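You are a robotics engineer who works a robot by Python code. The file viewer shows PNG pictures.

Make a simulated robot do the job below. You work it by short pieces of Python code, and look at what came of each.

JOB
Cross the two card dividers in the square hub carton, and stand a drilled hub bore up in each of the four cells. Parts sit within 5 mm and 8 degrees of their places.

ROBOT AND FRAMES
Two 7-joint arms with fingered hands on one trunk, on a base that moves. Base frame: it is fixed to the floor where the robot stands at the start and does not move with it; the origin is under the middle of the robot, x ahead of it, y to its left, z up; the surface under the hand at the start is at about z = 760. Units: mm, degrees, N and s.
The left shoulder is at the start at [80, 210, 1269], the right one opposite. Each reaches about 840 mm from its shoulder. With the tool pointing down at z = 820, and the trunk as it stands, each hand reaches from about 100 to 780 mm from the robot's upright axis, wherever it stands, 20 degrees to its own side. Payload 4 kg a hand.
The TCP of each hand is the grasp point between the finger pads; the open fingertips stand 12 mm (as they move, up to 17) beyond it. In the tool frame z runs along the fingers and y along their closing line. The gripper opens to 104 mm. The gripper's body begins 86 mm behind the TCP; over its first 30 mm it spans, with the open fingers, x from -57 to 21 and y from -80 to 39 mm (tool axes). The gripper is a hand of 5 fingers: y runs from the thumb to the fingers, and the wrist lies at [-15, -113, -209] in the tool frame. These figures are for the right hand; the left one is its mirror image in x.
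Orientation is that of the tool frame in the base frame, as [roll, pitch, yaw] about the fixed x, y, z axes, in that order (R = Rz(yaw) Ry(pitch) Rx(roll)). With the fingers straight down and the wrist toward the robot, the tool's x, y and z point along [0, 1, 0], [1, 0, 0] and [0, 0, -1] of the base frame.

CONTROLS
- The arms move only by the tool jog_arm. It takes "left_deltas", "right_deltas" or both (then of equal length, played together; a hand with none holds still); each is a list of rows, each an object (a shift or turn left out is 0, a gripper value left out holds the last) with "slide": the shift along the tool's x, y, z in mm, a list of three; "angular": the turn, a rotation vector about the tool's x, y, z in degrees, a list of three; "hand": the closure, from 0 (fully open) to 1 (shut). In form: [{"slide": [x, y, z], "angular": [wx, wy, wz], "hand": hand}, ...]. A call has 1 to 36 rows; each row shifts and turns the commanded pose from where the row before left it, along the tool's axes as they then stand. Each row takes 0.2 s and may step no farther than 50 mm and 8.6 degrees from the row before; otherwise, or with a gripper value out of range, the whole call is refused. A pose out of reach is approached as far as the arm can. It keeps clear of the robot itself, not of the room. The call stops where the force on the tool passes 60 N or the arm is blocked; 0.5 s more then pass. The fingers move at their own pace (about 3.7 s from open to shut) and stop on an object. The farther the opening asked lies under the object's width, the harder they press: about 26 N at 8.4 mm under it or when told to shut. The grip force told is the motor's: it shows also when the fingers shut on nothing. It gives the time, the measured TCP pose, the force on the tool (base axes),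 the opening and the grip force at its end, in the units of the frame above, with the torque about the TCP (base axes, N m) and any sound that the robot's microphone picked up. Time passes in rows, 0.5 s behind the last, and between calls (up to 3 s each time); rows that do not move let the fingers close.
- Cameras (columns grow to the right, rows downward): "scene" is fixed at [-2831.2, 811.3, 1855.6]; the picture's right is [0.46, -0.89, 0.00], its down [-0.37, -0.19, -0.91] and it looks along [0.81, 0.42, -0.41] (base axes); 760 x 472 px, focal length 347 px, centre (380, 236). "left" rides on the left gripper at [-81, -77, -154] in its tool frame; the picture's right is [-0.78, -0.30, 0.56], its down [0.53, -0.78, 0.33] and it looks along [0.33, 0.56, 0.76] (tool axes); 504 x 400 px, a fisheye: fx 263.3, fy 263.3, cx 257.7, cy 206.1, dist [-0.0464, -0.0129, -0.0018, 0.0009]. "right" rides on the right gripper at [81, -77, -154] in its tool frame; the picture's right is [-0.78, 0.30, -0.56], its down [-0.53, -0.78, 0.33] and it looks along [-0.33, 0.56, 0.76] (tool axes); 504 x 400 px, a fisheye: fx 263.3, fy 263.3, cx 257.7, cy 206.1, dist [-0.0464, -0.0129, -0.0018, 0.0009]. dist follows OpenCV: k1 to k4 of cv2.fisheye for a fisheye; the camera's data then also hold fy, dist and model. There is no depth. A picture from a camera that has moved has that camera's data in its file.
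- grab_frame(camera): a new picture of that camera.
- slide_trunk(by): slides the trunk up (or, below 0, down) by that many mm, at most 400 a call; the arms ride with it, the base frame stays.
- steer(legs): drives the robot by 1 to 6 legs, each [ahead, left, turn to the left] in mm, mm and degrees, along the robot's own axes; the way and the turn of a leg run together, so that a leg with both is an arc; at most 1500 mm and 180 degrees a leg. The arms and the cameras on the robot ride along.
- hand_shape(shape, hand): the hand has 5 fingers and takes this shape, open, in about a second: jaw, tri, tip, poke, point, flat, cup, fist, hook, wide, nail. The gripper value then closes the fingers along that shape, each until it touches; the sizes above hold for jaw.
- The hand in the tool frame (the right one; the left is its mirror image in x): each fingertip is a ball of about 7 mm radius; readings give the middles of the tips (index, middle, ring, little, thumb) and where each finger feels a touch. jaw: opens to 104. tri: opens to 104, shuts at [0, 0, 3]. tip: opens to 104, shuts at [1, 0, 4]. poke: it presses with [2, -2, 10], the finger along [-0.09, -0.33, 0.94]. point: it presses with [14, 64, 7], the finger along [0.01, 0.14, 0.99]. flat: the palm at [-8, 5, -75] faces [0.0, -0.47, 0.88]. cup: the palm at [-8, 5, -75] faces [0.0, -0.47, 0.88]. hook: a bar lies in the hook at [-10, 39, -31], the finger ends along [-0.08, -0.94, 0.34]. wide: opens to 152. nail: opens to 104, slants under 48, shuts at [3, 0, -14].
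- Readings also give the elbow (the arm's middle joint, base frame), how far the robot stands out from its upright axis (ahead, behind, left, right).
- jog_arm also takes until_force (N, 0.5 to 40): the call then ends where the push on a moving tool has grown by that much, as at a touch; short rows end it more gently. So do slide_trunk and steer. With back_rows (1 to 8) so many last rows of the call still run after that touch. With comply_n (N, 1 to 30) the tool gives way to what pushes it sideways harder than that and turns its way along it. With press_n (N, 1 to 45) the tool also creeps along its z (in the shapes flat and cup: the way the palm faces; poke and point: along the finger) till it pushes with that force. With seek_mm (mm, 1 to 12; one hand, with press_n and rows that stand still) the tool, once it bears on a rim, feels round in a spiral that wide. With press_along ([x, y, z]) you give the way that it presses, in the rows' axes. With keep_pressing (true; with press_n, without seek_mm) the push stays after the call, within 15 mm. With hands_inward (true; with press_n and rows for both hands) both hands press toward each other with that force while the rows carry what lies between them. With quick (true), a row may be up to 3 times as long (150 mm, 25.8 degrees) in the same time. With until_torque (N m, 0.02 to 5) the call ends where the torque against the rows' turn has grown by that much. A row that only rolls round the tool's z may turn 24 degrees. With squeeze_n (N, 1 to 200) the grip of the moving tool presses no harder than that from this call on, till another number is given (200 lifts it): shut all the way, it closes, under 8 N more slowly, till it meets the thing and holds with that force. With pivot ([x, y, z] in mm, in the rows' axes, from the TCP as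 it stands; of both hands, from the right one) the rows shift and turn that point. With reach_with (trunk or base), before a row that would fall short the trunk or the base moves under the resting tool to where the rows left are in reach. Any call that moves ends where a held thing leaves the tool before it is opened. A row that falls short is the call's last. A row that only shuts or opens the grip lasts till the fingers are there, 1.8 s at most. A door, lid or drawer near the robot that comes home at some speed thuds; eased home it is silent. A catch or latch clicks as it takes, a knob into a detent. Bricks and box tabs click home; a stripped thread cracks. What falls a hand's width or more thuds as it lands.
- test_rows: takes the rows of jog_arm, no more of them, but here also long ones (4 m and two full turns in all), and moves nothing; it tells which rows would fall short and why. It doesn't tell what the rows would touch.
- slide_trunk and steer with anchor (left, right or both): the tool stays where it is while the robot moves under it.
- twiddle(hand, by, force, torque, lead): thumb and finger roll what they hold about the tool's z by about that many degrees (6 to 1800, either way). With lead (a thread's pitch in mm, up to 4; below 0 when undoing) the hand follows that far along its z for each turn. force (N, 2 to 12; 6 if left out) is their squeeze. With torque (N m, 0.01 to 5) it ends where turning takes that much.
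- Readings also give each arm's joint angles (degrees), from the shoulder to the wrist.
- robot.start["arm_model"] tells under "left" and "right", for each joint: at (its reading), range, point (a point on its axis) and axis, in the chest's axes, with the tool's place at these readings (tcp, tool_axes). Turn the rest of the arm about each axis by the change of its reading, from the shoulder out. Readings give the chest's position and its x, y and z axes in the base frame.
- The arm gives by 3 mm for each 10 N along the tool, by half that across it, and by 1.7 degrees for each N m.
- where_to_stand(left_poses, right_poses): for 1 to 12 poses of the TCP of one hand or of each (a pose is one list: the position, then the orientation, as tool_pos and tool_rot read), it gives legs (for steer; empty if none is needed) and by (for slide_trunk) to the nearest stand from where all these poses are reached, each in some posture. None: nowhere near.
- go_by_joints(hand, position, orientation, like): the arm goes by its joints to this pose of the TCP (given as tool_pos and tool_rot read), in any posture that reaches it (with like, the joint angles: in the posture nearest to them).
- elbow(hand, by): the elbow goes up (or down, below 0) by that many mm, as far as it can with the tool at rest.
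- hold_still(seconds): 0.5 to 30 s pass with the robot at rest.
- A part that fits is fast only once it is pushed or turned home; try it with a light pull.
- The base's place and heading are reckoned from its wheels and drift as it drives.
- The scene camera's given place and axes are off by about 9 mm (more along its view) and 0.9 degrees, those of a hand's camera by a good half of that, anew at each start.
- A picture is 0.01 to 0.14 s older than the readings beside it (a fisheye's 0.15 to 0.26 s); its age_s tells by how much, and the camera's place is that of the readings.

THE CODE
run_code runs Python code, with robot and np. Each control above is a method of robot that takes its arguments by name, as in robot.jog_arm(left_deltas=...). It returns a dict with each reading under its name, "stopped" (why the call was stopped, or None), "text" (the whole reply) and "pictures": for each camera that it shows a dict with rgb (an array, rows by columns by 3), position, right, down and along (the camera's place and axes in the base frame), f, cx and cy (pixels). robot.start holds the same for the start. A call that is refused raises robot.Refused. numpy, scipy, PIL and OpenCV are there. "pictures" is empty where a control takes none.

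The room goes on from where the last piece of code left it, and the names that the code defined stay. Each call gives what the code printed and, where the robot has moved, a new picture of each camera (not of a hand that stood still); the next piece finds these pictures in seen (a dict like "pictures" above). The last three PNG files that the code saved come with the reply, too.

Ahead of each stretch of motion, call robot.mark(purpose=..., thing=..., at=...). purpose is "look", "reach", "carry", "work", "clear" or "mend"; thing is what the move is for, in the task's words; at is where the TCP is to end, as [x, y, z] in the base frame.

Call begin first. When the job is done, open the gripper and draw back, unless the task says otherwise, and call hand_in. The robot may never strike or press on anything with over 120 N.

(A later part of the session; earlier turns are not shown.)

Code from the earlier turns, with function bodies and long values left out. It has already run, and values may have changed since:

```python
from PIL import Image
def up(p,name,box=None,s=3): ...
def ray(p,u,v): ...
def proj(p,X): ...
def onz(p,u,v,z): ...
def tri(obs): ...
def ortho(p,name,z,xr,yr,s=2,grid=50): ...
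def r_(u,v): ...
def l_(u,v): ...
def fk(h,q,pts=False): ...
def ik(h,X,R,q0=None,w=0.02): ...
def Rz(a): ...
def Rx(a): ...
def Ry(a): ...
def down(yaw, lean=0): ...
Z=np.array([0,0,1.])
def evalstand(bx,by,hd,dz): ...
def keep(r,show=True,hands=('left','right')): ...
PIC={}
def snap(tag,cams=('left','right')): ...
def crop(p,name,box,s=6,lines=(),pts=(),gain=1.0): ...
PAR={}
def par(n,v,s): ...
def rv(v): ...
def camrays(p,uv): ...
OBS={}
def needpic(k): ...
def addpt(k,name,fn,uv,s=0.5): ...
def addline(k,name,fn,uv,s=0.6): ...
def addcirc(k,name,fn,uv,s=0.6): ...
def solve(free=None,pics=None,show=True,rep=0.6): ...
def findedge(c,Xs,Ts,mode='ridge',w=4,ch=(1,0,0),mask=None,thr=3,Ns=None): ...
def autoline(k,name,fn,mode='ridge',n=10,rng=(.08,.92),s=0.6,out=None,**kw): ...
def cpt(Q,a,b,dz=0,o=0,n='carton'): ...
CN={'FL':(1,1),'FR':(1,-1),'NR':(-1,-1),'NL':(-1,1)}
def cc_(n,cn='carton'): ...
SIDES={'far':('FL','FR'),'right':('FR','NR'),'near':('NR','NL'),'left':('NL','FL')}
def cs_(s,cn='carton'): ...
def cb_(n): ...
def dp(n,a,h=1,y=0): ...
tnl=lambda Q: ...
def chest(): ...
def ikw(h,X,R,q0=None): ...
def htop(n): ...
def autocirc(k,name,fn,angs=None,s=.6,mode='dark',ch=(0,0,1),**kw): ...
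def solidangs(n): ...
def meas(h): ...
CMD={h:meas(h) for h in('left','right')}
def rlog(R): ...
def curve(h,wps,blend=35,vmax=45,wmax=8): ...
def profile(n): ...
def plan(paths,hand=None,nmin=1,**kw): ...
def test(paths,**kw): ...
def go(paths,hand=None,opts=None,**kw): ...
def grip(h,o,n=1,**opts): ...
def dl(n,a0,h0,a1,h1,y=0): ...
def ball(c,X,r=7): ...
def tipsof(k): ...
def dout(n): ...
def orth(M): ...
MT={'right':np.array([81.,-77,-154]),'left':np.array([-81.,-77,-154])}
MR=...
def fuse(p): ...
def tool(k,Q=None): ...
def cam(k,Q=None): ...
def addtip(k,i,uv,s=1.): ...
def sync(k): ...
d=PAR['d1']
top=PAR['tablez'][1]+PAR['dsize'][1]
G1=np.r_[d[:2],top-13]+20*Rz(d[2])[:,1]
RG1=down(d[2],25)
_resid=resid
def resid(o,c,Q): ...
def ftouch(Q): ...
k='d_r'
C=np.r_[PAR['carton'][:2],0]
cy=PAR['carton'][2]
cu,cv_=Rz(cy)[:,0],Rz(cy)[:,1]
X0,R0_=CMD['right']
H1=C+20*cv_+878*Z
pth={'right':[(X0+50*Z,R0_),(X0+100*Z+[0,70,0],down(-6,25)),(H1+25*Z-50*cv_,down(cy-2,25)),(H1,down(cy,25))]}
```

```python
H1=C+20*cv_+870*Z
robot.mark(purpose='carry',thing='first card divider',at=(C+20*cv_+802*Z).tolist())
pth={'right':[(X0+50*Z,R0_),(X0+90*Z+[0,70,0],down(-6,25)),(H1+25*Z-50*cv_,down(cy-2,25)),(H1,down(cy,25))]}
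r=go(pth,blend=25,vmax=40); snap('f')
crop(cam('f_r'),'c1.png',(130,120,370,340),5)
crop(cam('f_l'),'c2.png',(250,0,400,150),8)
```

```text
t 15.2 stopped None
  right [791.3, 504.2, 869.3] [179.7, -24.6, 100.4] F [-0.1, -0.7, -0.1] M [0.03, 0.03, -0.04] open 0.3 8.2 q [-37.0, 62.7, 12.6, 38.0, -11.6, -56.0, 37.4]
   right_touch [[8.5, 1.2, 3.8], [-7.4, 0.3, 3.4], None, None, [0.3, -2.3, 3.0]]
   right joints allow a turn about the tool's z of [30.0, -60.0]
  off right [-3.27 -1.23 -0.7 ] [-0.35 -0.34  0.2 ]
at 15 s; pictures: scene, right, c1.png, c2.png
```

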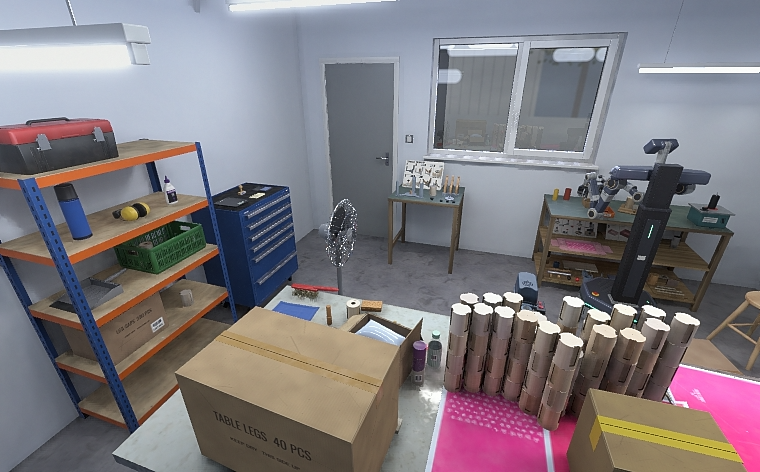

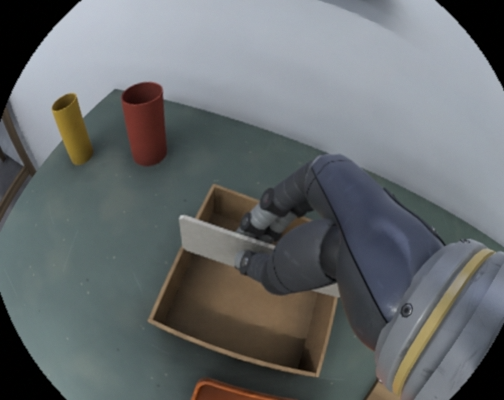

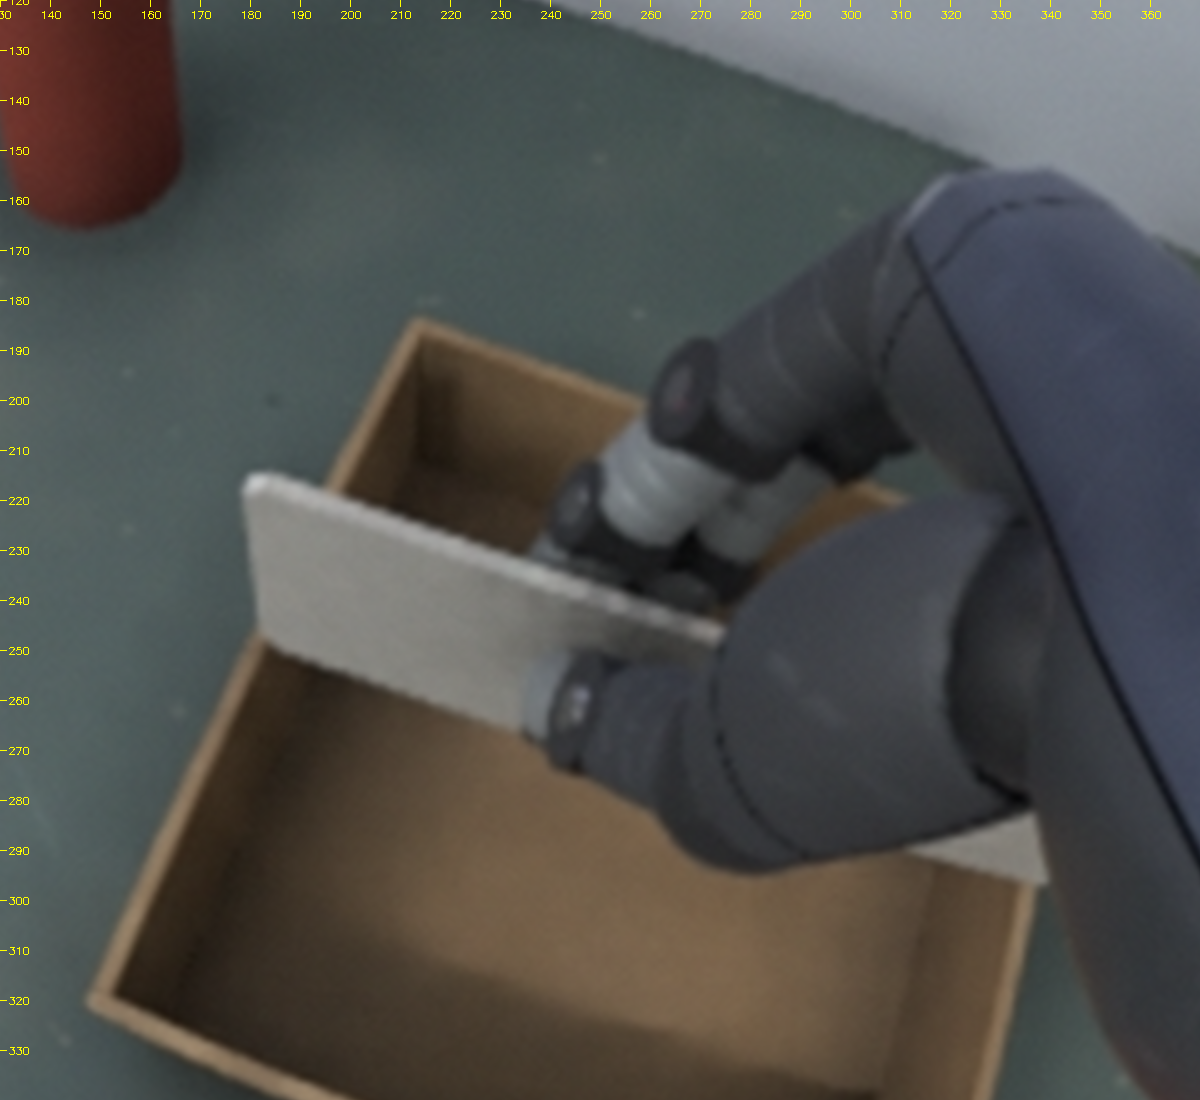

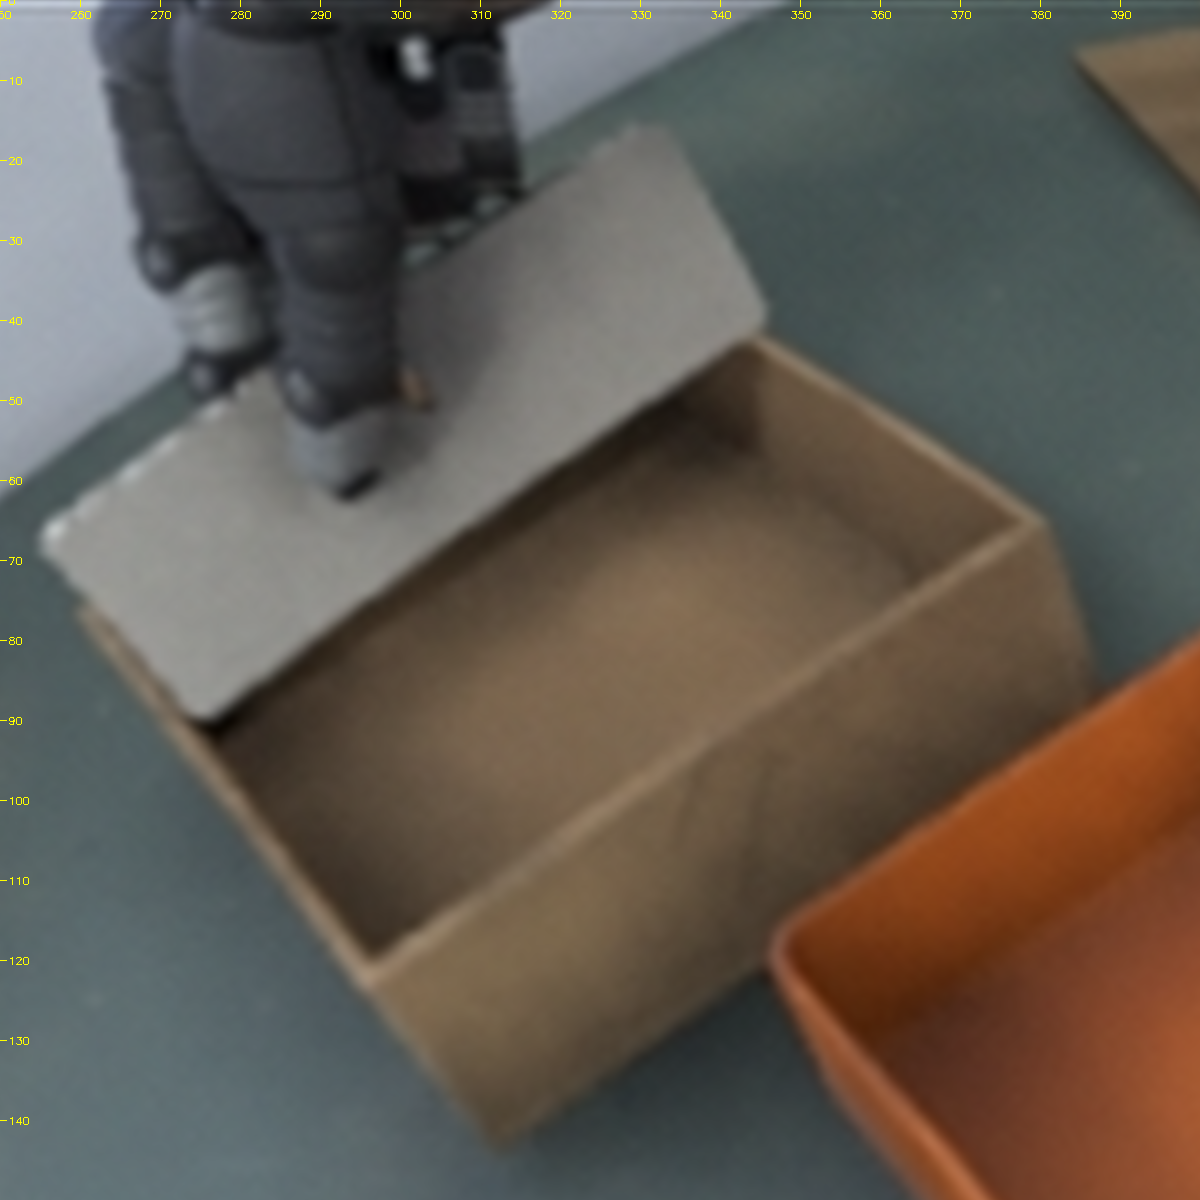

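```python
TH=3.0
def body(n,k0):
    # card or hub pose: world rotation vector about a reference, fixed in the world
    def f(Q): return Q[n][:3],REF[n]@rv(Q[n][3:])
    return f
REF={}
def newbody(n,X,R,s=(10,10,10,10,10,10)): REF[n]=R; par(n,np.r_[X,0,0,0],s); return body(n,None)
def cardedge(bf,side,sx):
    def f(Q):
        X,R=bf(Q); L,H=Q['dsize']/2; x=sx*TH/2
        a,b={'top':((x,L,H),(x,-L,H)),'bot':((x,L,-H),(x,-L,-H)),'+':((x,L,H),(x,L,-H)),'-':((x,-L,H),(x,-L,-H))}[side]
        return X+R@a,X+R@b
    return f
OUTW={'top':(0,0,1),'bot':(0,0,-1),'+':(0,1,0),'-':(0,-1,0)}
def cardobs(k,n,bf,side,rng=(.12,.88),tag='',npt=8,w=3,s=.5,**kw):
    X,R=bf(PAR); c=cam(k); o=R@OUTW[side]; A,_=cardedge(bf,side,0)(PAR); near=np.sign((c['position']-X)@R[:,0])
    sx=-near if (c['position']-A)@o>0 else near
    return autoline(k,n+side+tag,cardedge(bf,side,sx),kw.pop('mode','dark'),npt,rng,s,out=o,ch=kw.pop('ch',(0,0.3,0.7)),w=w,**kw)
def cardlines(bf):
    X,R=bf(PAR); L,H=PAR['dsize']/2
    return [[X+R@[x,a*L,b*H] for a,b in((1,1),(-1,1),(-1,-1),(1,-1),(1,1))] for x in(-TH/2,TH/2)]
def cartonlines(n='carton'): return [([cpt(PAR,*CN[c],o=o,n=n) for c in('FL','FR','NR','NL','FL')],(0,255,0)) for o in(-1.5,1.5)]
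X,R=tool('f_r'); b1=newbody('D1f',X-20*cv_-12*Z,Rz(cy))
def padplane(k,bf,pt):
    def f(Q): X,R=tool(k,Q); B,Rb=bf(Q); return (X+R@pt-B)@Rb[:,0]
    needpic(k); OBS[(k,'pad')]=('f',f,None,.5)
padplane('f_r',b1,[0,-.7,3.3])
def cpnt(bf,x,a,b): return lambda Q:bf(Q)[0]+bf(Q)[1]@[x,a*Q['dsize'][0]/2,b*Q['dsize'][1]/2]
for k,n,a,b,uv in[('f_l','tl',1,1,(253.8,67)),('f_l','bl',1,-1,(275.3,91.5)),('f_l','br',-1,-1,(346.8,40)),('f_l','tr',-1,1,(332,13.5)),('f_r','tl',1,1,(179,215)),('f_r','bl',1,-1,(182,248.5))]: addpt(k,'D1'+n,cpnt(b1,0,a,b),uv,2)
for n,uv in dict(FL=(213.7,185),NL=(150,319.5)).items(): addpt('f_r','c'+n,cc_(n),uv,1)
solve(show=False)
for it in range(3):
    k='f_r'
    autoline(k,'rimnear',cs_('near'),w=4,n=14); autoline(k,'rimleft',cs_('left'),rng=(.04,.42),w=4); autoline(k,'rimleft2',cs_('left'),rng=(.76,.96),w=4,n=5); autoline(k,'rimfar',cs_('far'),rng=(.04,.3),n=6,w=4); autoline(k,'rimright',cs_('right'),rng=(.5,.95),w=4)
    cardobs(k,'D1',b1,'top',(.04,.2)); cardobs(k,'D1',b1,'bot',(.04,.28)); cardobs(k,'D1',b1,'bot',(.8,.93),'2',5); cardobs(k,'D1',b1,'+')
    autoline(k,'D1topridge',cardedge(b1,'top',0),rng=(.04,.42),w=3,thr=1.5)
    k='f_l'
    autoline(k,'rimnear',cs_('near')); autoline(k,'rimleft',cs_('left'),rng=(.05,.6)); autoline(k,'rimright',cs_('right'),rng=(.5,.95))
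    cardobs(k,'D1',b1,'top',(.04,.25),npt=5); cardobs(k,'D1',b1,'top',(.82,.96),'2',4); cardobs(k,'D1',b1,'bot',(.05,.95),npt=14); cardobs(k,'D1',b1,'+',w=2); cardobs(k,'D1',b1,'-')
    solve(show=it==2,rep=.7)
def incarton(bf,n='carton',yaw=0):
    X,R=bf(PAR); c=PAR[n]; Rc=Rz(c[2]); print('in carton frame: centre',Rc.T@(X-[c[0],c[1],0]),'rot',rlog(Rc.T@R@Rz(-yaw)))
incarton(b1); print(PAR['e_f_r'],PAR['e_f_l'])
crop(cam('f_r'),'c1.png',(140,170,350,385),6,cardlines(b1)+cartonlines())
crop(cam('f_l'),'c2.png',(250,0,400,150),8,cardlines(b1)+cartonlines())
```

```text
cam_left [-3.49 -1.97 -4.74  0.15 -0.1   0.68] +- [1.51 1.1  1.31 0.14 0.15 0.17]
cam_right [-4.38 -2.33 -4.78 -0.12 -0.07  0.4 ] +- [0.58 0.56 0.76 0.11 0.08 0.11]
base0 [-0.71 -2.1   0.09] +- [1.12 2.25 0.15]
carton [797.61 486.01  10.06] +- [0.73 0.62 0.13]
csize [155.83 155.68 815.75] +- [0.43 0.35 0.9 ]
tablez [758.58 767.06] +- [1.86 1.04]
dsize [149.66  54.6 ] +- [0.54 0.55]
d1 [732.05 120.22 -12.55] +- [0.61 0.78 0.24]
d2 [790.81 106.85 -12.79] +- [0.73 0.88 0.28]
hsize [ 34.94 861.73] +- [0.13 0.92]
hA [880.47 196.18] +- [0.79 0.63]
hB [876.03  89.42] +- [0.86 0.73]
hC [873.65 -12.79] +- [0.92 0.92]
hD [723.14  -7.54] +- [0.8  0.88]
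D1f [795.18 484.48 857.77   0.1    1.66   2.06] +- [0.68 0.67 0.91 0.33 0.41 0.25]
  res ('a_r', 'cFL') 0.97
  res ('a_r', 'cNR') 0.96
  res ('a_r', 'cNL') 1.09
  res ('b_r', 'd1end1') 1.35
  res ('b_r', 'd2end-1') 0.77
  res ('b_l', 'tnl') 0.83
  res ('start_r', 'topD') 0.9
  res ('c_r', 'tip1') 1.17
  res ('c_r', 'tip4') 0.86
  res ('f_l', 'D1bl') 0.96
  res ('f_r', 'D1bl') 1.28
  res ('f_l', 'D1top2') 0.96
in carton frame: centre [ -2.66  -1.08 857.77] rot [0.1  1.67 2.08]
[ 0.02 -0.12  0.   -0.   -0.01 -0.01] [-0.09 -0.27  0.35 -0.03 -0.05 -0.04]
at 15 s; pictures: c1.png, c2.png
```

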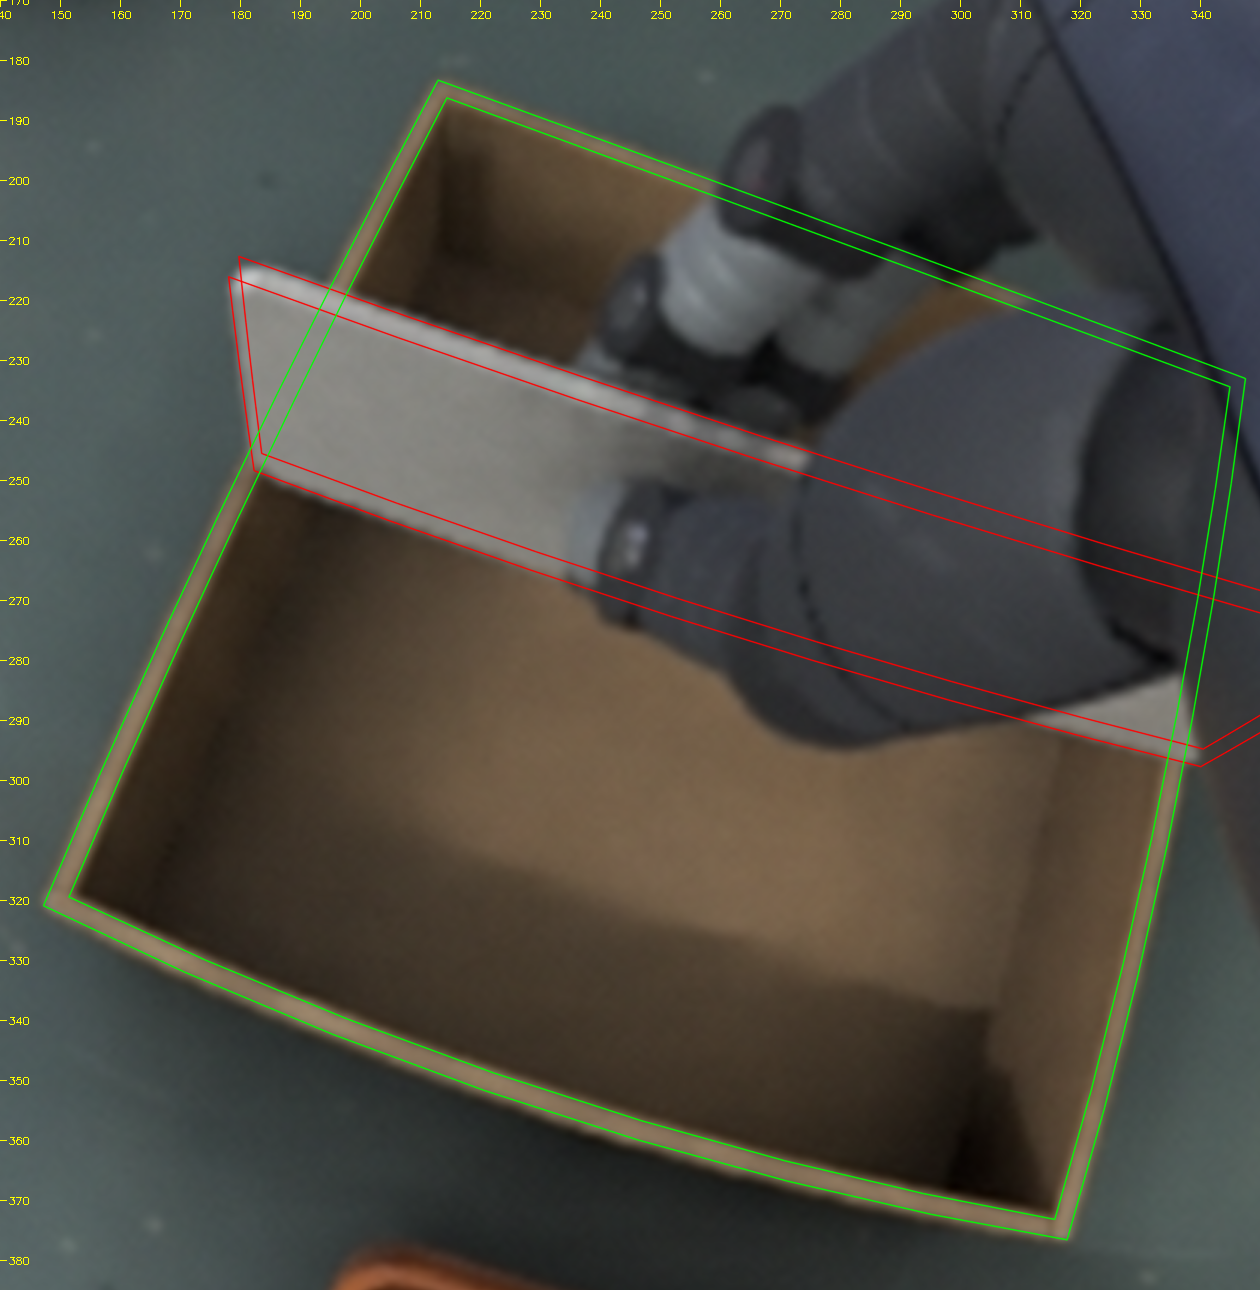

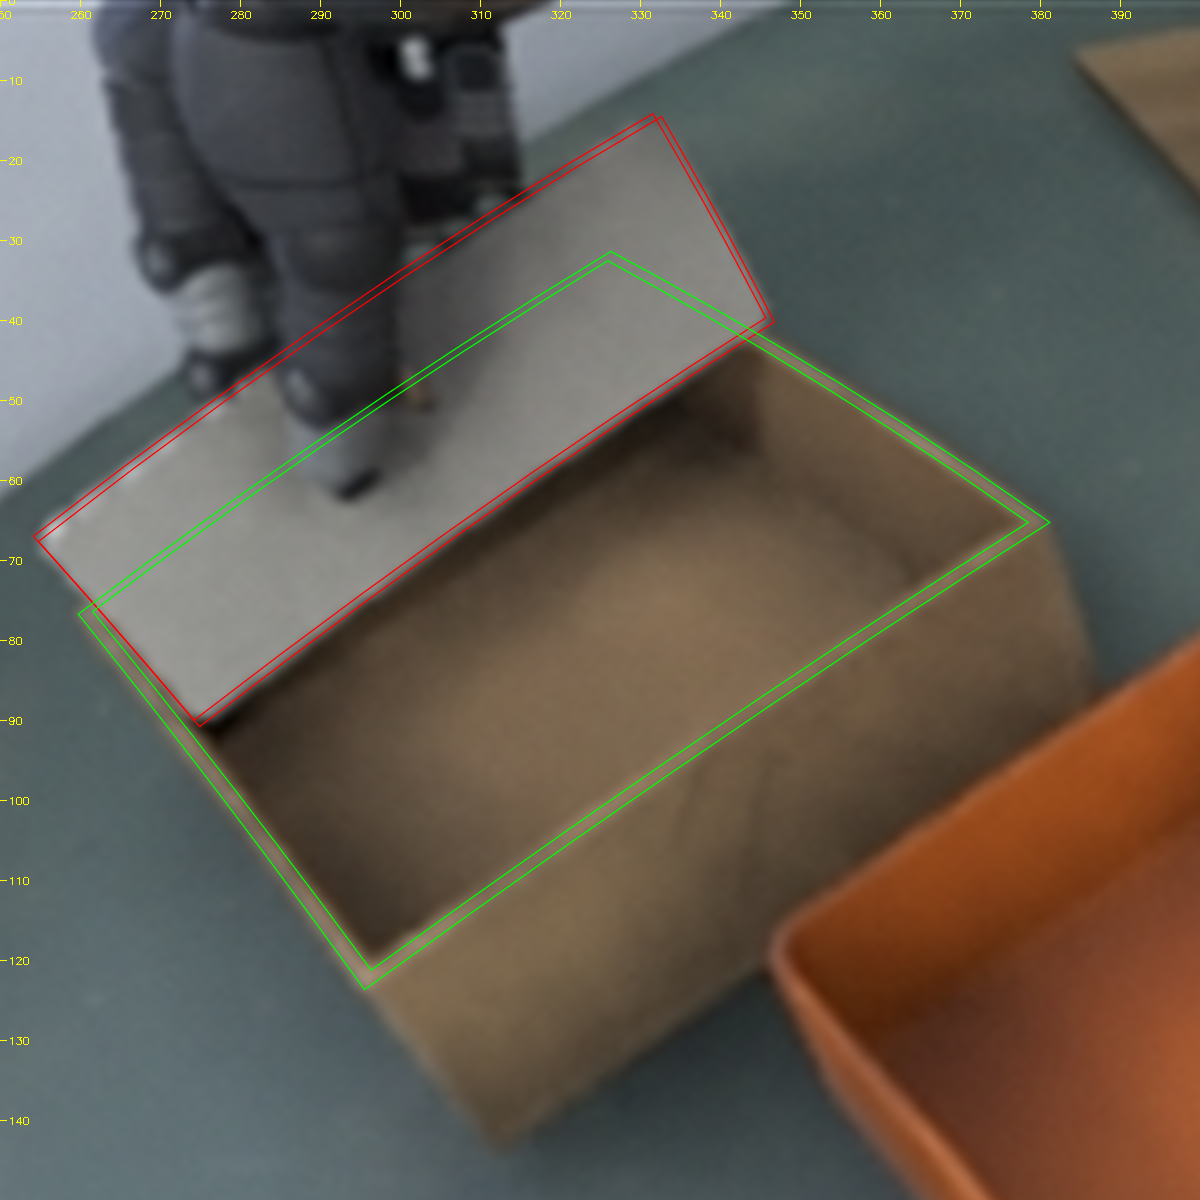

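```python
def held(k,k0,bf):
    def f(Q):
        X0,R0=tool(k0,Q); X1,R1=tool(k,Q); B,Rb=bf(Q); M=R1@R0.T; return X1+M@(B-X0),M@Rb
    return f
def toolfor(k,bf,Xb,Rb):
    X,R=tool(k); B,R0=bf(PAR); M=Rb@R0.T; return np.array(Xb)+M@(X-B),M@R
def cframe(n='carton'):
    global C,cy,cu,cv_
    C=np.r_[PAR[n][:2],0]; cy=PAR[n][2]; cu,cv_=Rz(cy)[:,0],Rz(cy)[:,1]
cframe(); sync('f_r')
r=go({'right':[toolfor('f_r',b1,C+846*Z,Rz(cy))]},nmin=3); snap('g')
def obsD1(t,bf,top=True):
    k=t+'_r'
    autoline(k,'rimnear',cs_('near'),w=4,n=14); autoline(k,'rimleft',cs_('left'),rng=(.04,.42),w=4); autoline(k,'rimleft2',cs_('left'),rng=(.76,.96),w=4,n=5); autoline(k,'rimfar',cs_('far'),rng=(.04,.3),n=6,w=4); autoline(k,'rimright',cs_('right'),rng=(.6,.95),w=4)
    cardobs(k,'D1',bf,'top',(.04,.2)); cardobs(k,'D1',bf,'bot',(.04,.28)); cardobs(k,'D1',bf,'bot',(.8,.93),'2',5); cardobs(k,'D1',bf,'+',w=2)
    autoline(k,'D1topridge',cardedge(bf,'top',0),rng=(.04,.42),w=3,thr=1.5)
    k=t+'_l'
    autoline(k,'rimnear',cs_('near')); autoline(k,'rimleft',cs_('left'),rng=(.05,.45)); autoline(k,'rimright',cs_('right'),rng=(.55,.95))
    cardobs(k,'D1',bf,'top',(.04,.25),npt=5); cardobs(k,'D1',bf,'top',(.82,.96),'2',4); cardobs(k,'D1',bf,'bot',(.05,.95),npt=14); cardobs(k,'D1',bf,'+',w=2); cardobs(k,'D1',bf,'-')
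bg=held('g_r','f_r',b1)
for it in range(2): obsD1('g',bg); solve(show=['carton','D1f','e_g_r'] if it else False,rep=1.5)
incarton(bg)
crop(cam('g_r'),'c1.png',(140,170,350,385),5)
crop(cam('g_l'),'c2.png',(250,0,400,150),7)
```

```text
t 16.4 stopped None
  right [795.1, 507.5, 858.6] [178.0, -24.6, 99.0] F [-0.6, 1.5, -0.1] M [0.01, 0.03, -0.03] open 0.3 8.7 q [-37.6, 61.6, 11.8, 36.9, -14.4, -52.8, 41.6]
   right_touch [[7.9, 1.4, 4.0], [-8.0, 0.3, 2.7], None, None, [0.7, -1.9, 3.5]]
   right joints allow a turn about the tool's z of [30.0, -70.0]
  off right [0.82 1.41 1.25] [ 0.02  0.12 -0.05]
carton [797.95 486.04  10.03] +- [0.62 0.55 0.11]
D1f [795.66 484.42 857.73   0.09   1.81   1.99] +- [0.59 0.59 0.88 0.27 0.33 0.2 ]
e_g_r [-0.56 -0.08 -0.42  0.   -0.02 -0.05] +- [0.42 0.4  0.39 0.09 0.1  0.08]
in carton frame: centre [ -0.13   1.07 846.3 ] rot [ 0.04  0.25 -0.12]
at 16 s; pictures: scene, right, c1.png, c2.png
```

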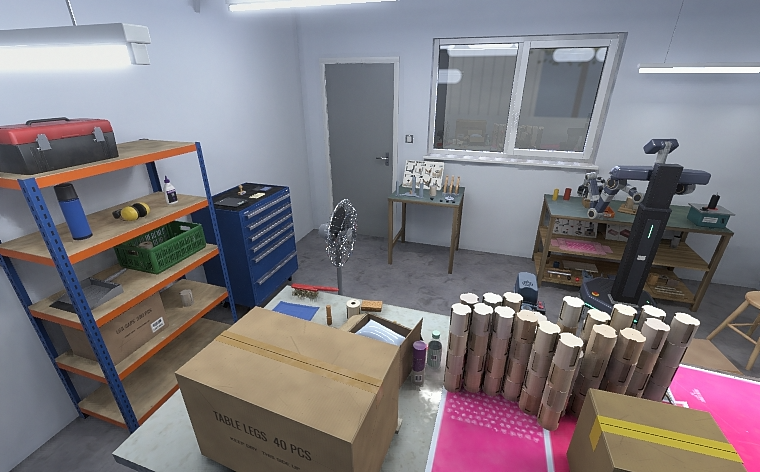

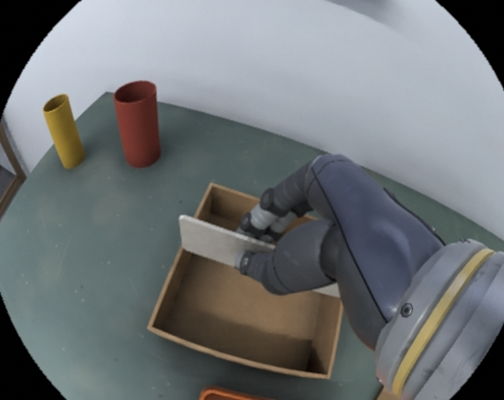

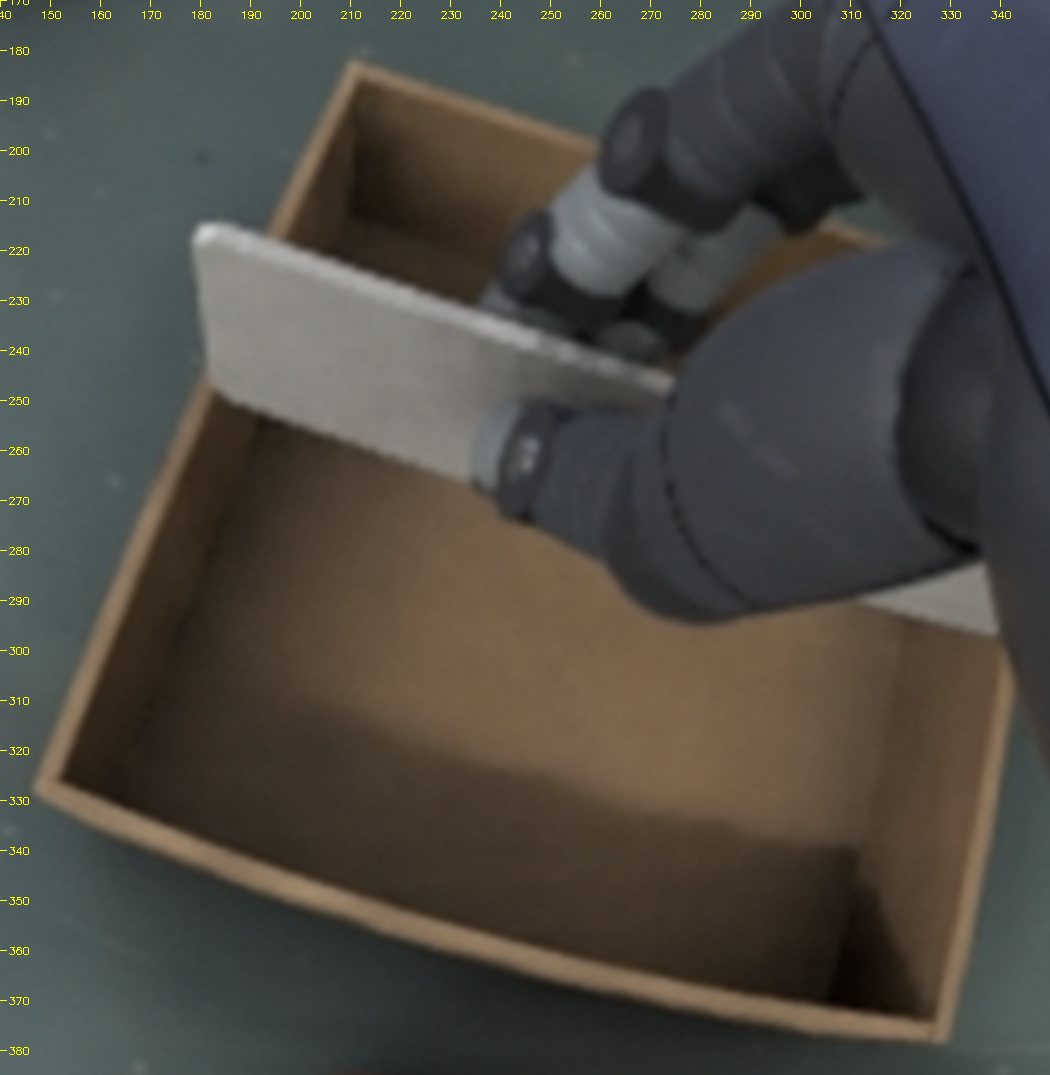

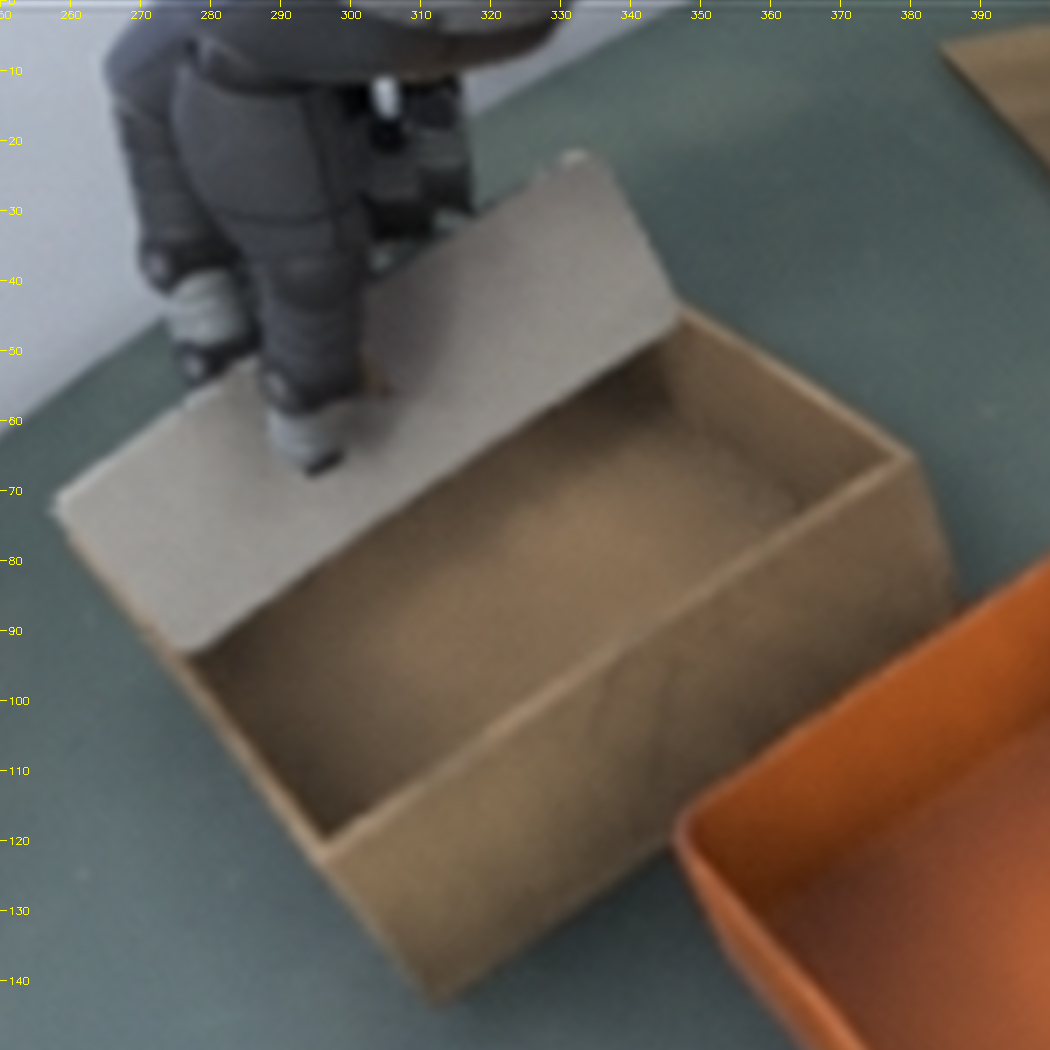

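```python
def steps(h,poses,hand=None,**opts):
    Ps=[CMD[h]]+[(np.array(X,float),R) for X,R in poses]
    rows=[dict(slide=(a[1].T@(b[0]-a[0])).tolist(),angular=rlog(a[1].T@b[1]).tolist()) for a,b in zip(Ps[:-1],Ps[1:])]
    for i,o in (hand or {}).items(): rows[i]['hand']=float(np.clip(1-o/104,0,1))
    r=keep(robot.jog_arm(**{h+'_deltas':rows},**opts),hands=[h]); X,R=meas(h); print('  off',X-Ps[-1][0],rlog(R@Ps[-1][1].T))
    CMD[h]=(X,R) if r['stopped'] else Ps[-1]; return r
sync('g_r')
r=steps('right',[toolfor('g_r',bg,C+0.2*cv_+z*Z,Rz(cy)) for z in [844.5,842,838,833,828,823,818,813,808,803,798,794.5,793,792,791,790,789,788,787]],until_force=3)
snap('h')
crop(cam('h_r'),'c1.png',(110,150,380,400),4)
crop(cam('h_l'),'c2.png',(250,0,400,150),7)
```

```text
t 20.4 stopped None
  right [794.9, 505.7, 801.7] [178.1, -24.7, 98.8] F [-1.0, 0.1, 1.1] M [0.01, 0.0, 0.01] open 0.3 8.3 q [-36.7, 59.5, 11.5, 29.5, -14.9, -43.5, 43.4]
   right_touch [[8.2, 1.0, 4.2], [-7.7, 0.5, 3.2], None, None, [0.9, -2.1, 3.2]]
   right joints allow a turn about the tool's z of [20.0, -50.0]
  off [ 0.73 -0.7   3.11] [ 0.07  0.36 -0.31]
at 20 s; pictures: scene, right, c1.png, c2.png
```

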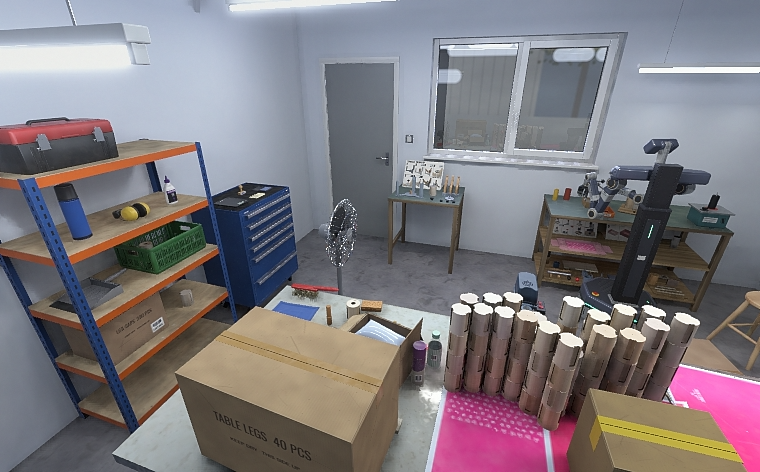

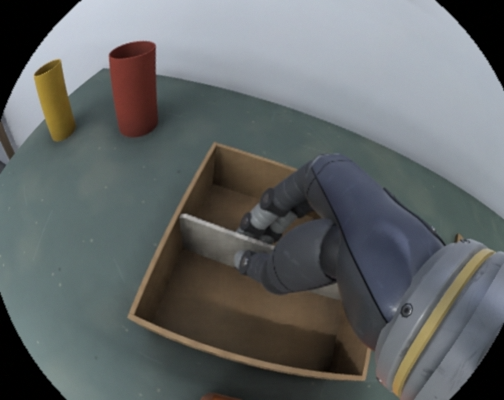

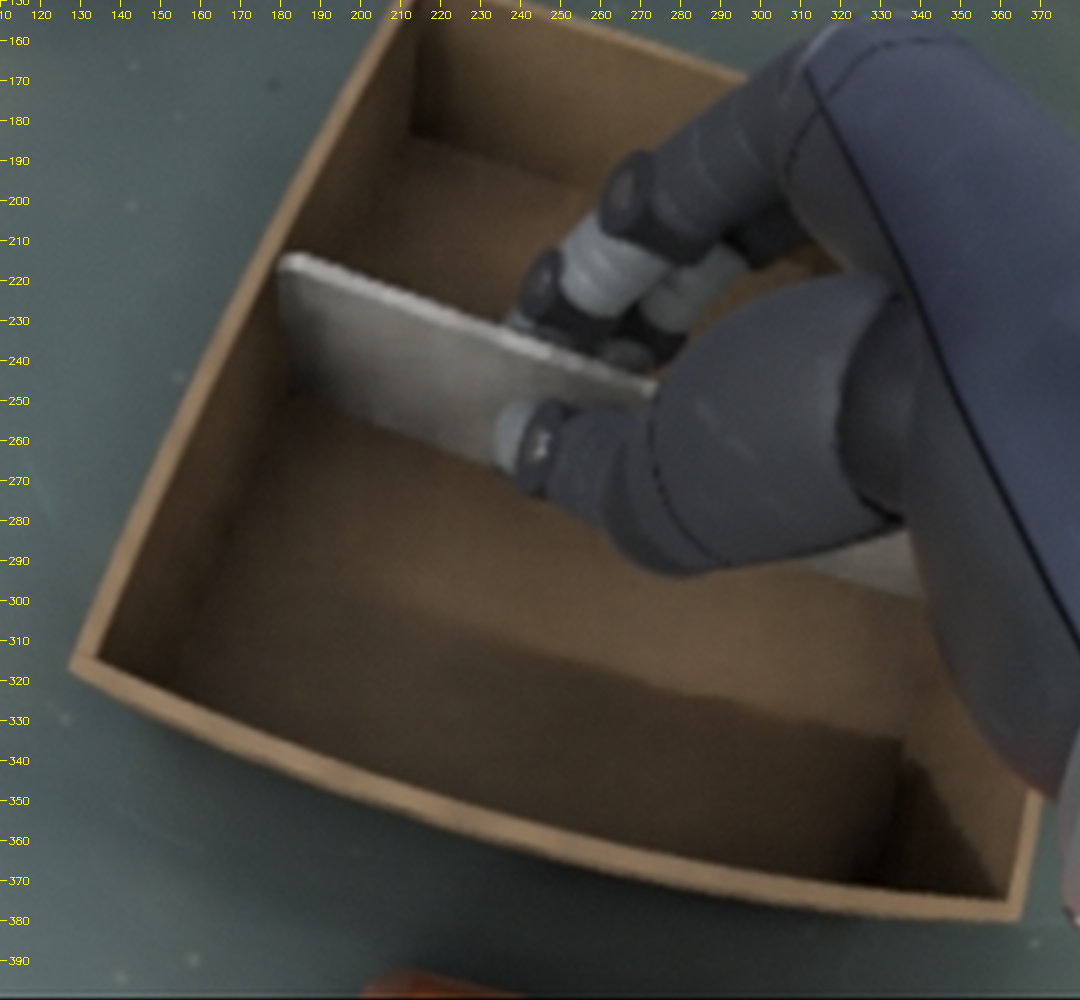

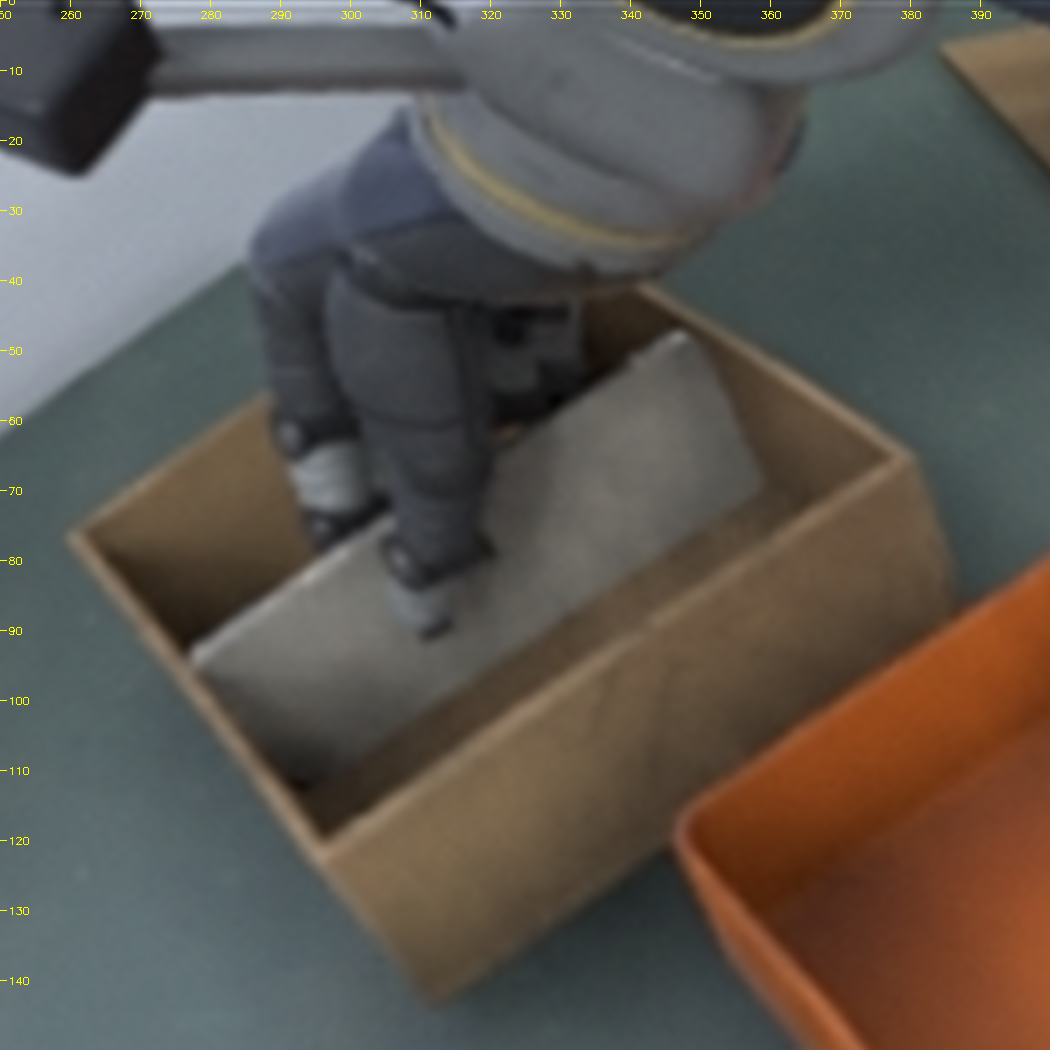

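```python
X,R=held('h_r','f_r',b1)(PAR); bh=newbody('D1h',X,R,(2,2,2,3,3,3)); padplane('h_r',bh,[0,-.7,3.3])
par('floor',[761],[5])
def fl(s,cn='carton'): return lambda Q:tuple(np.r_[cpt(Q,*CN[c],o=-1.5,n=cn)[:2],Q['floor'][0]] for c in SIDES[s])
addpt('h_r','floorFL',lambda Q:fl('far')(Q)[0],(212.5,183.2),1)
for it in range(3):
    k='h_r'
    autoline(k,'rimnear',cs_('near'),w=5,n=14); autoline(k,'rimleft',cs_('left'),rng=(.04,.96),w=5,n=14); autoline(k,'rimfar',cs_('far'),rng=(.04,.45),n=7,w=4); autoline(k,'rimright',cs_('right'),rng=(.8,.95),w=4,n=5)
    cardobs(k,'D1',bh,'top',(.04,.2)); cardobs(k,'D1',bh,'bot',(.12,.28),thr=1.2); cardobs(k,'D1',bh,'bot',(.8,.93),'2',5,w=4,thr=1.5); cardobs(k,'D1',bh,'+',(.12,.6),w=2,thr=1.5)
    autoline(k,'D1topridge',cardedge(bh,'top',0),rng=(.04,.42),w=3,thr=1.5)
    autoline(k,'floorfar',fl('far'),'dark',rng=(.05,.35),out=-Z,thr=1,w=3,s=1)
    k='h_l'
    autoline(k,'rimnear',cs_('near')); autoline(k,'rimleft',cs_('left')); autoline(k,'rimright',cs_('right'),rng=(.55,.95))
    cardobs(k,'D1',bh,'top',(.04,.25),npt=5); cardobs(k,'D1',bh,'top',(.75,.96),'2',5); cardobs(k,'D1',bh,'bot',(.2,.95),npt=14,thr=1.5); cardobs(k,'D1',bh,'-',thr=1.5)
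    solve(show=['carton','csize','dsize','tablez','floor','D1h','e_h_r'] if it==2 else False,rep=1.4)
incarton(bh); incarton(held('h_r','f_r',b1))
Image.fromarray(np.vstack([crop(cam(k),None,(165,200,350,310),7,cardlines(b),gain=1.4) for k,b in(('g_r',bg),('h_r',bh))])).save('c1.png')
```

```text
carton [798.26 485.87   9.99] +- [0.5 0.5 0.1]
csize [155.85 155.73 815.63] +- [0.36 0.28 0.76]
tablez [758.43 767.12] +- [1.8  0.93]
dsize [149.98  54.4 ] +- [0.39 0.39]
D1h [797.29 486.52 789.34  -0.07   0.06  -1.25] +- [0.49 0.55 0.84 0.46 0.33 0.3 ]
e_h_r [-0.45  0.45  0.04  0.    0.01  0.01] +- [0.35 0.34 0.35 0.1  0.09 0.08]
floor [766.64] +- [1.02]
  res ('h_r', 'floorFL') 2.21
in carton frame: centre [ -0.84   0.8  789.34] rot [ 0.07  0.39 -1.36]
in carton frame: centre [ -0.12   1.   788.86] rot [ 0.11  0.34 -0.17]
at 20 s; pictures: c1.png
```

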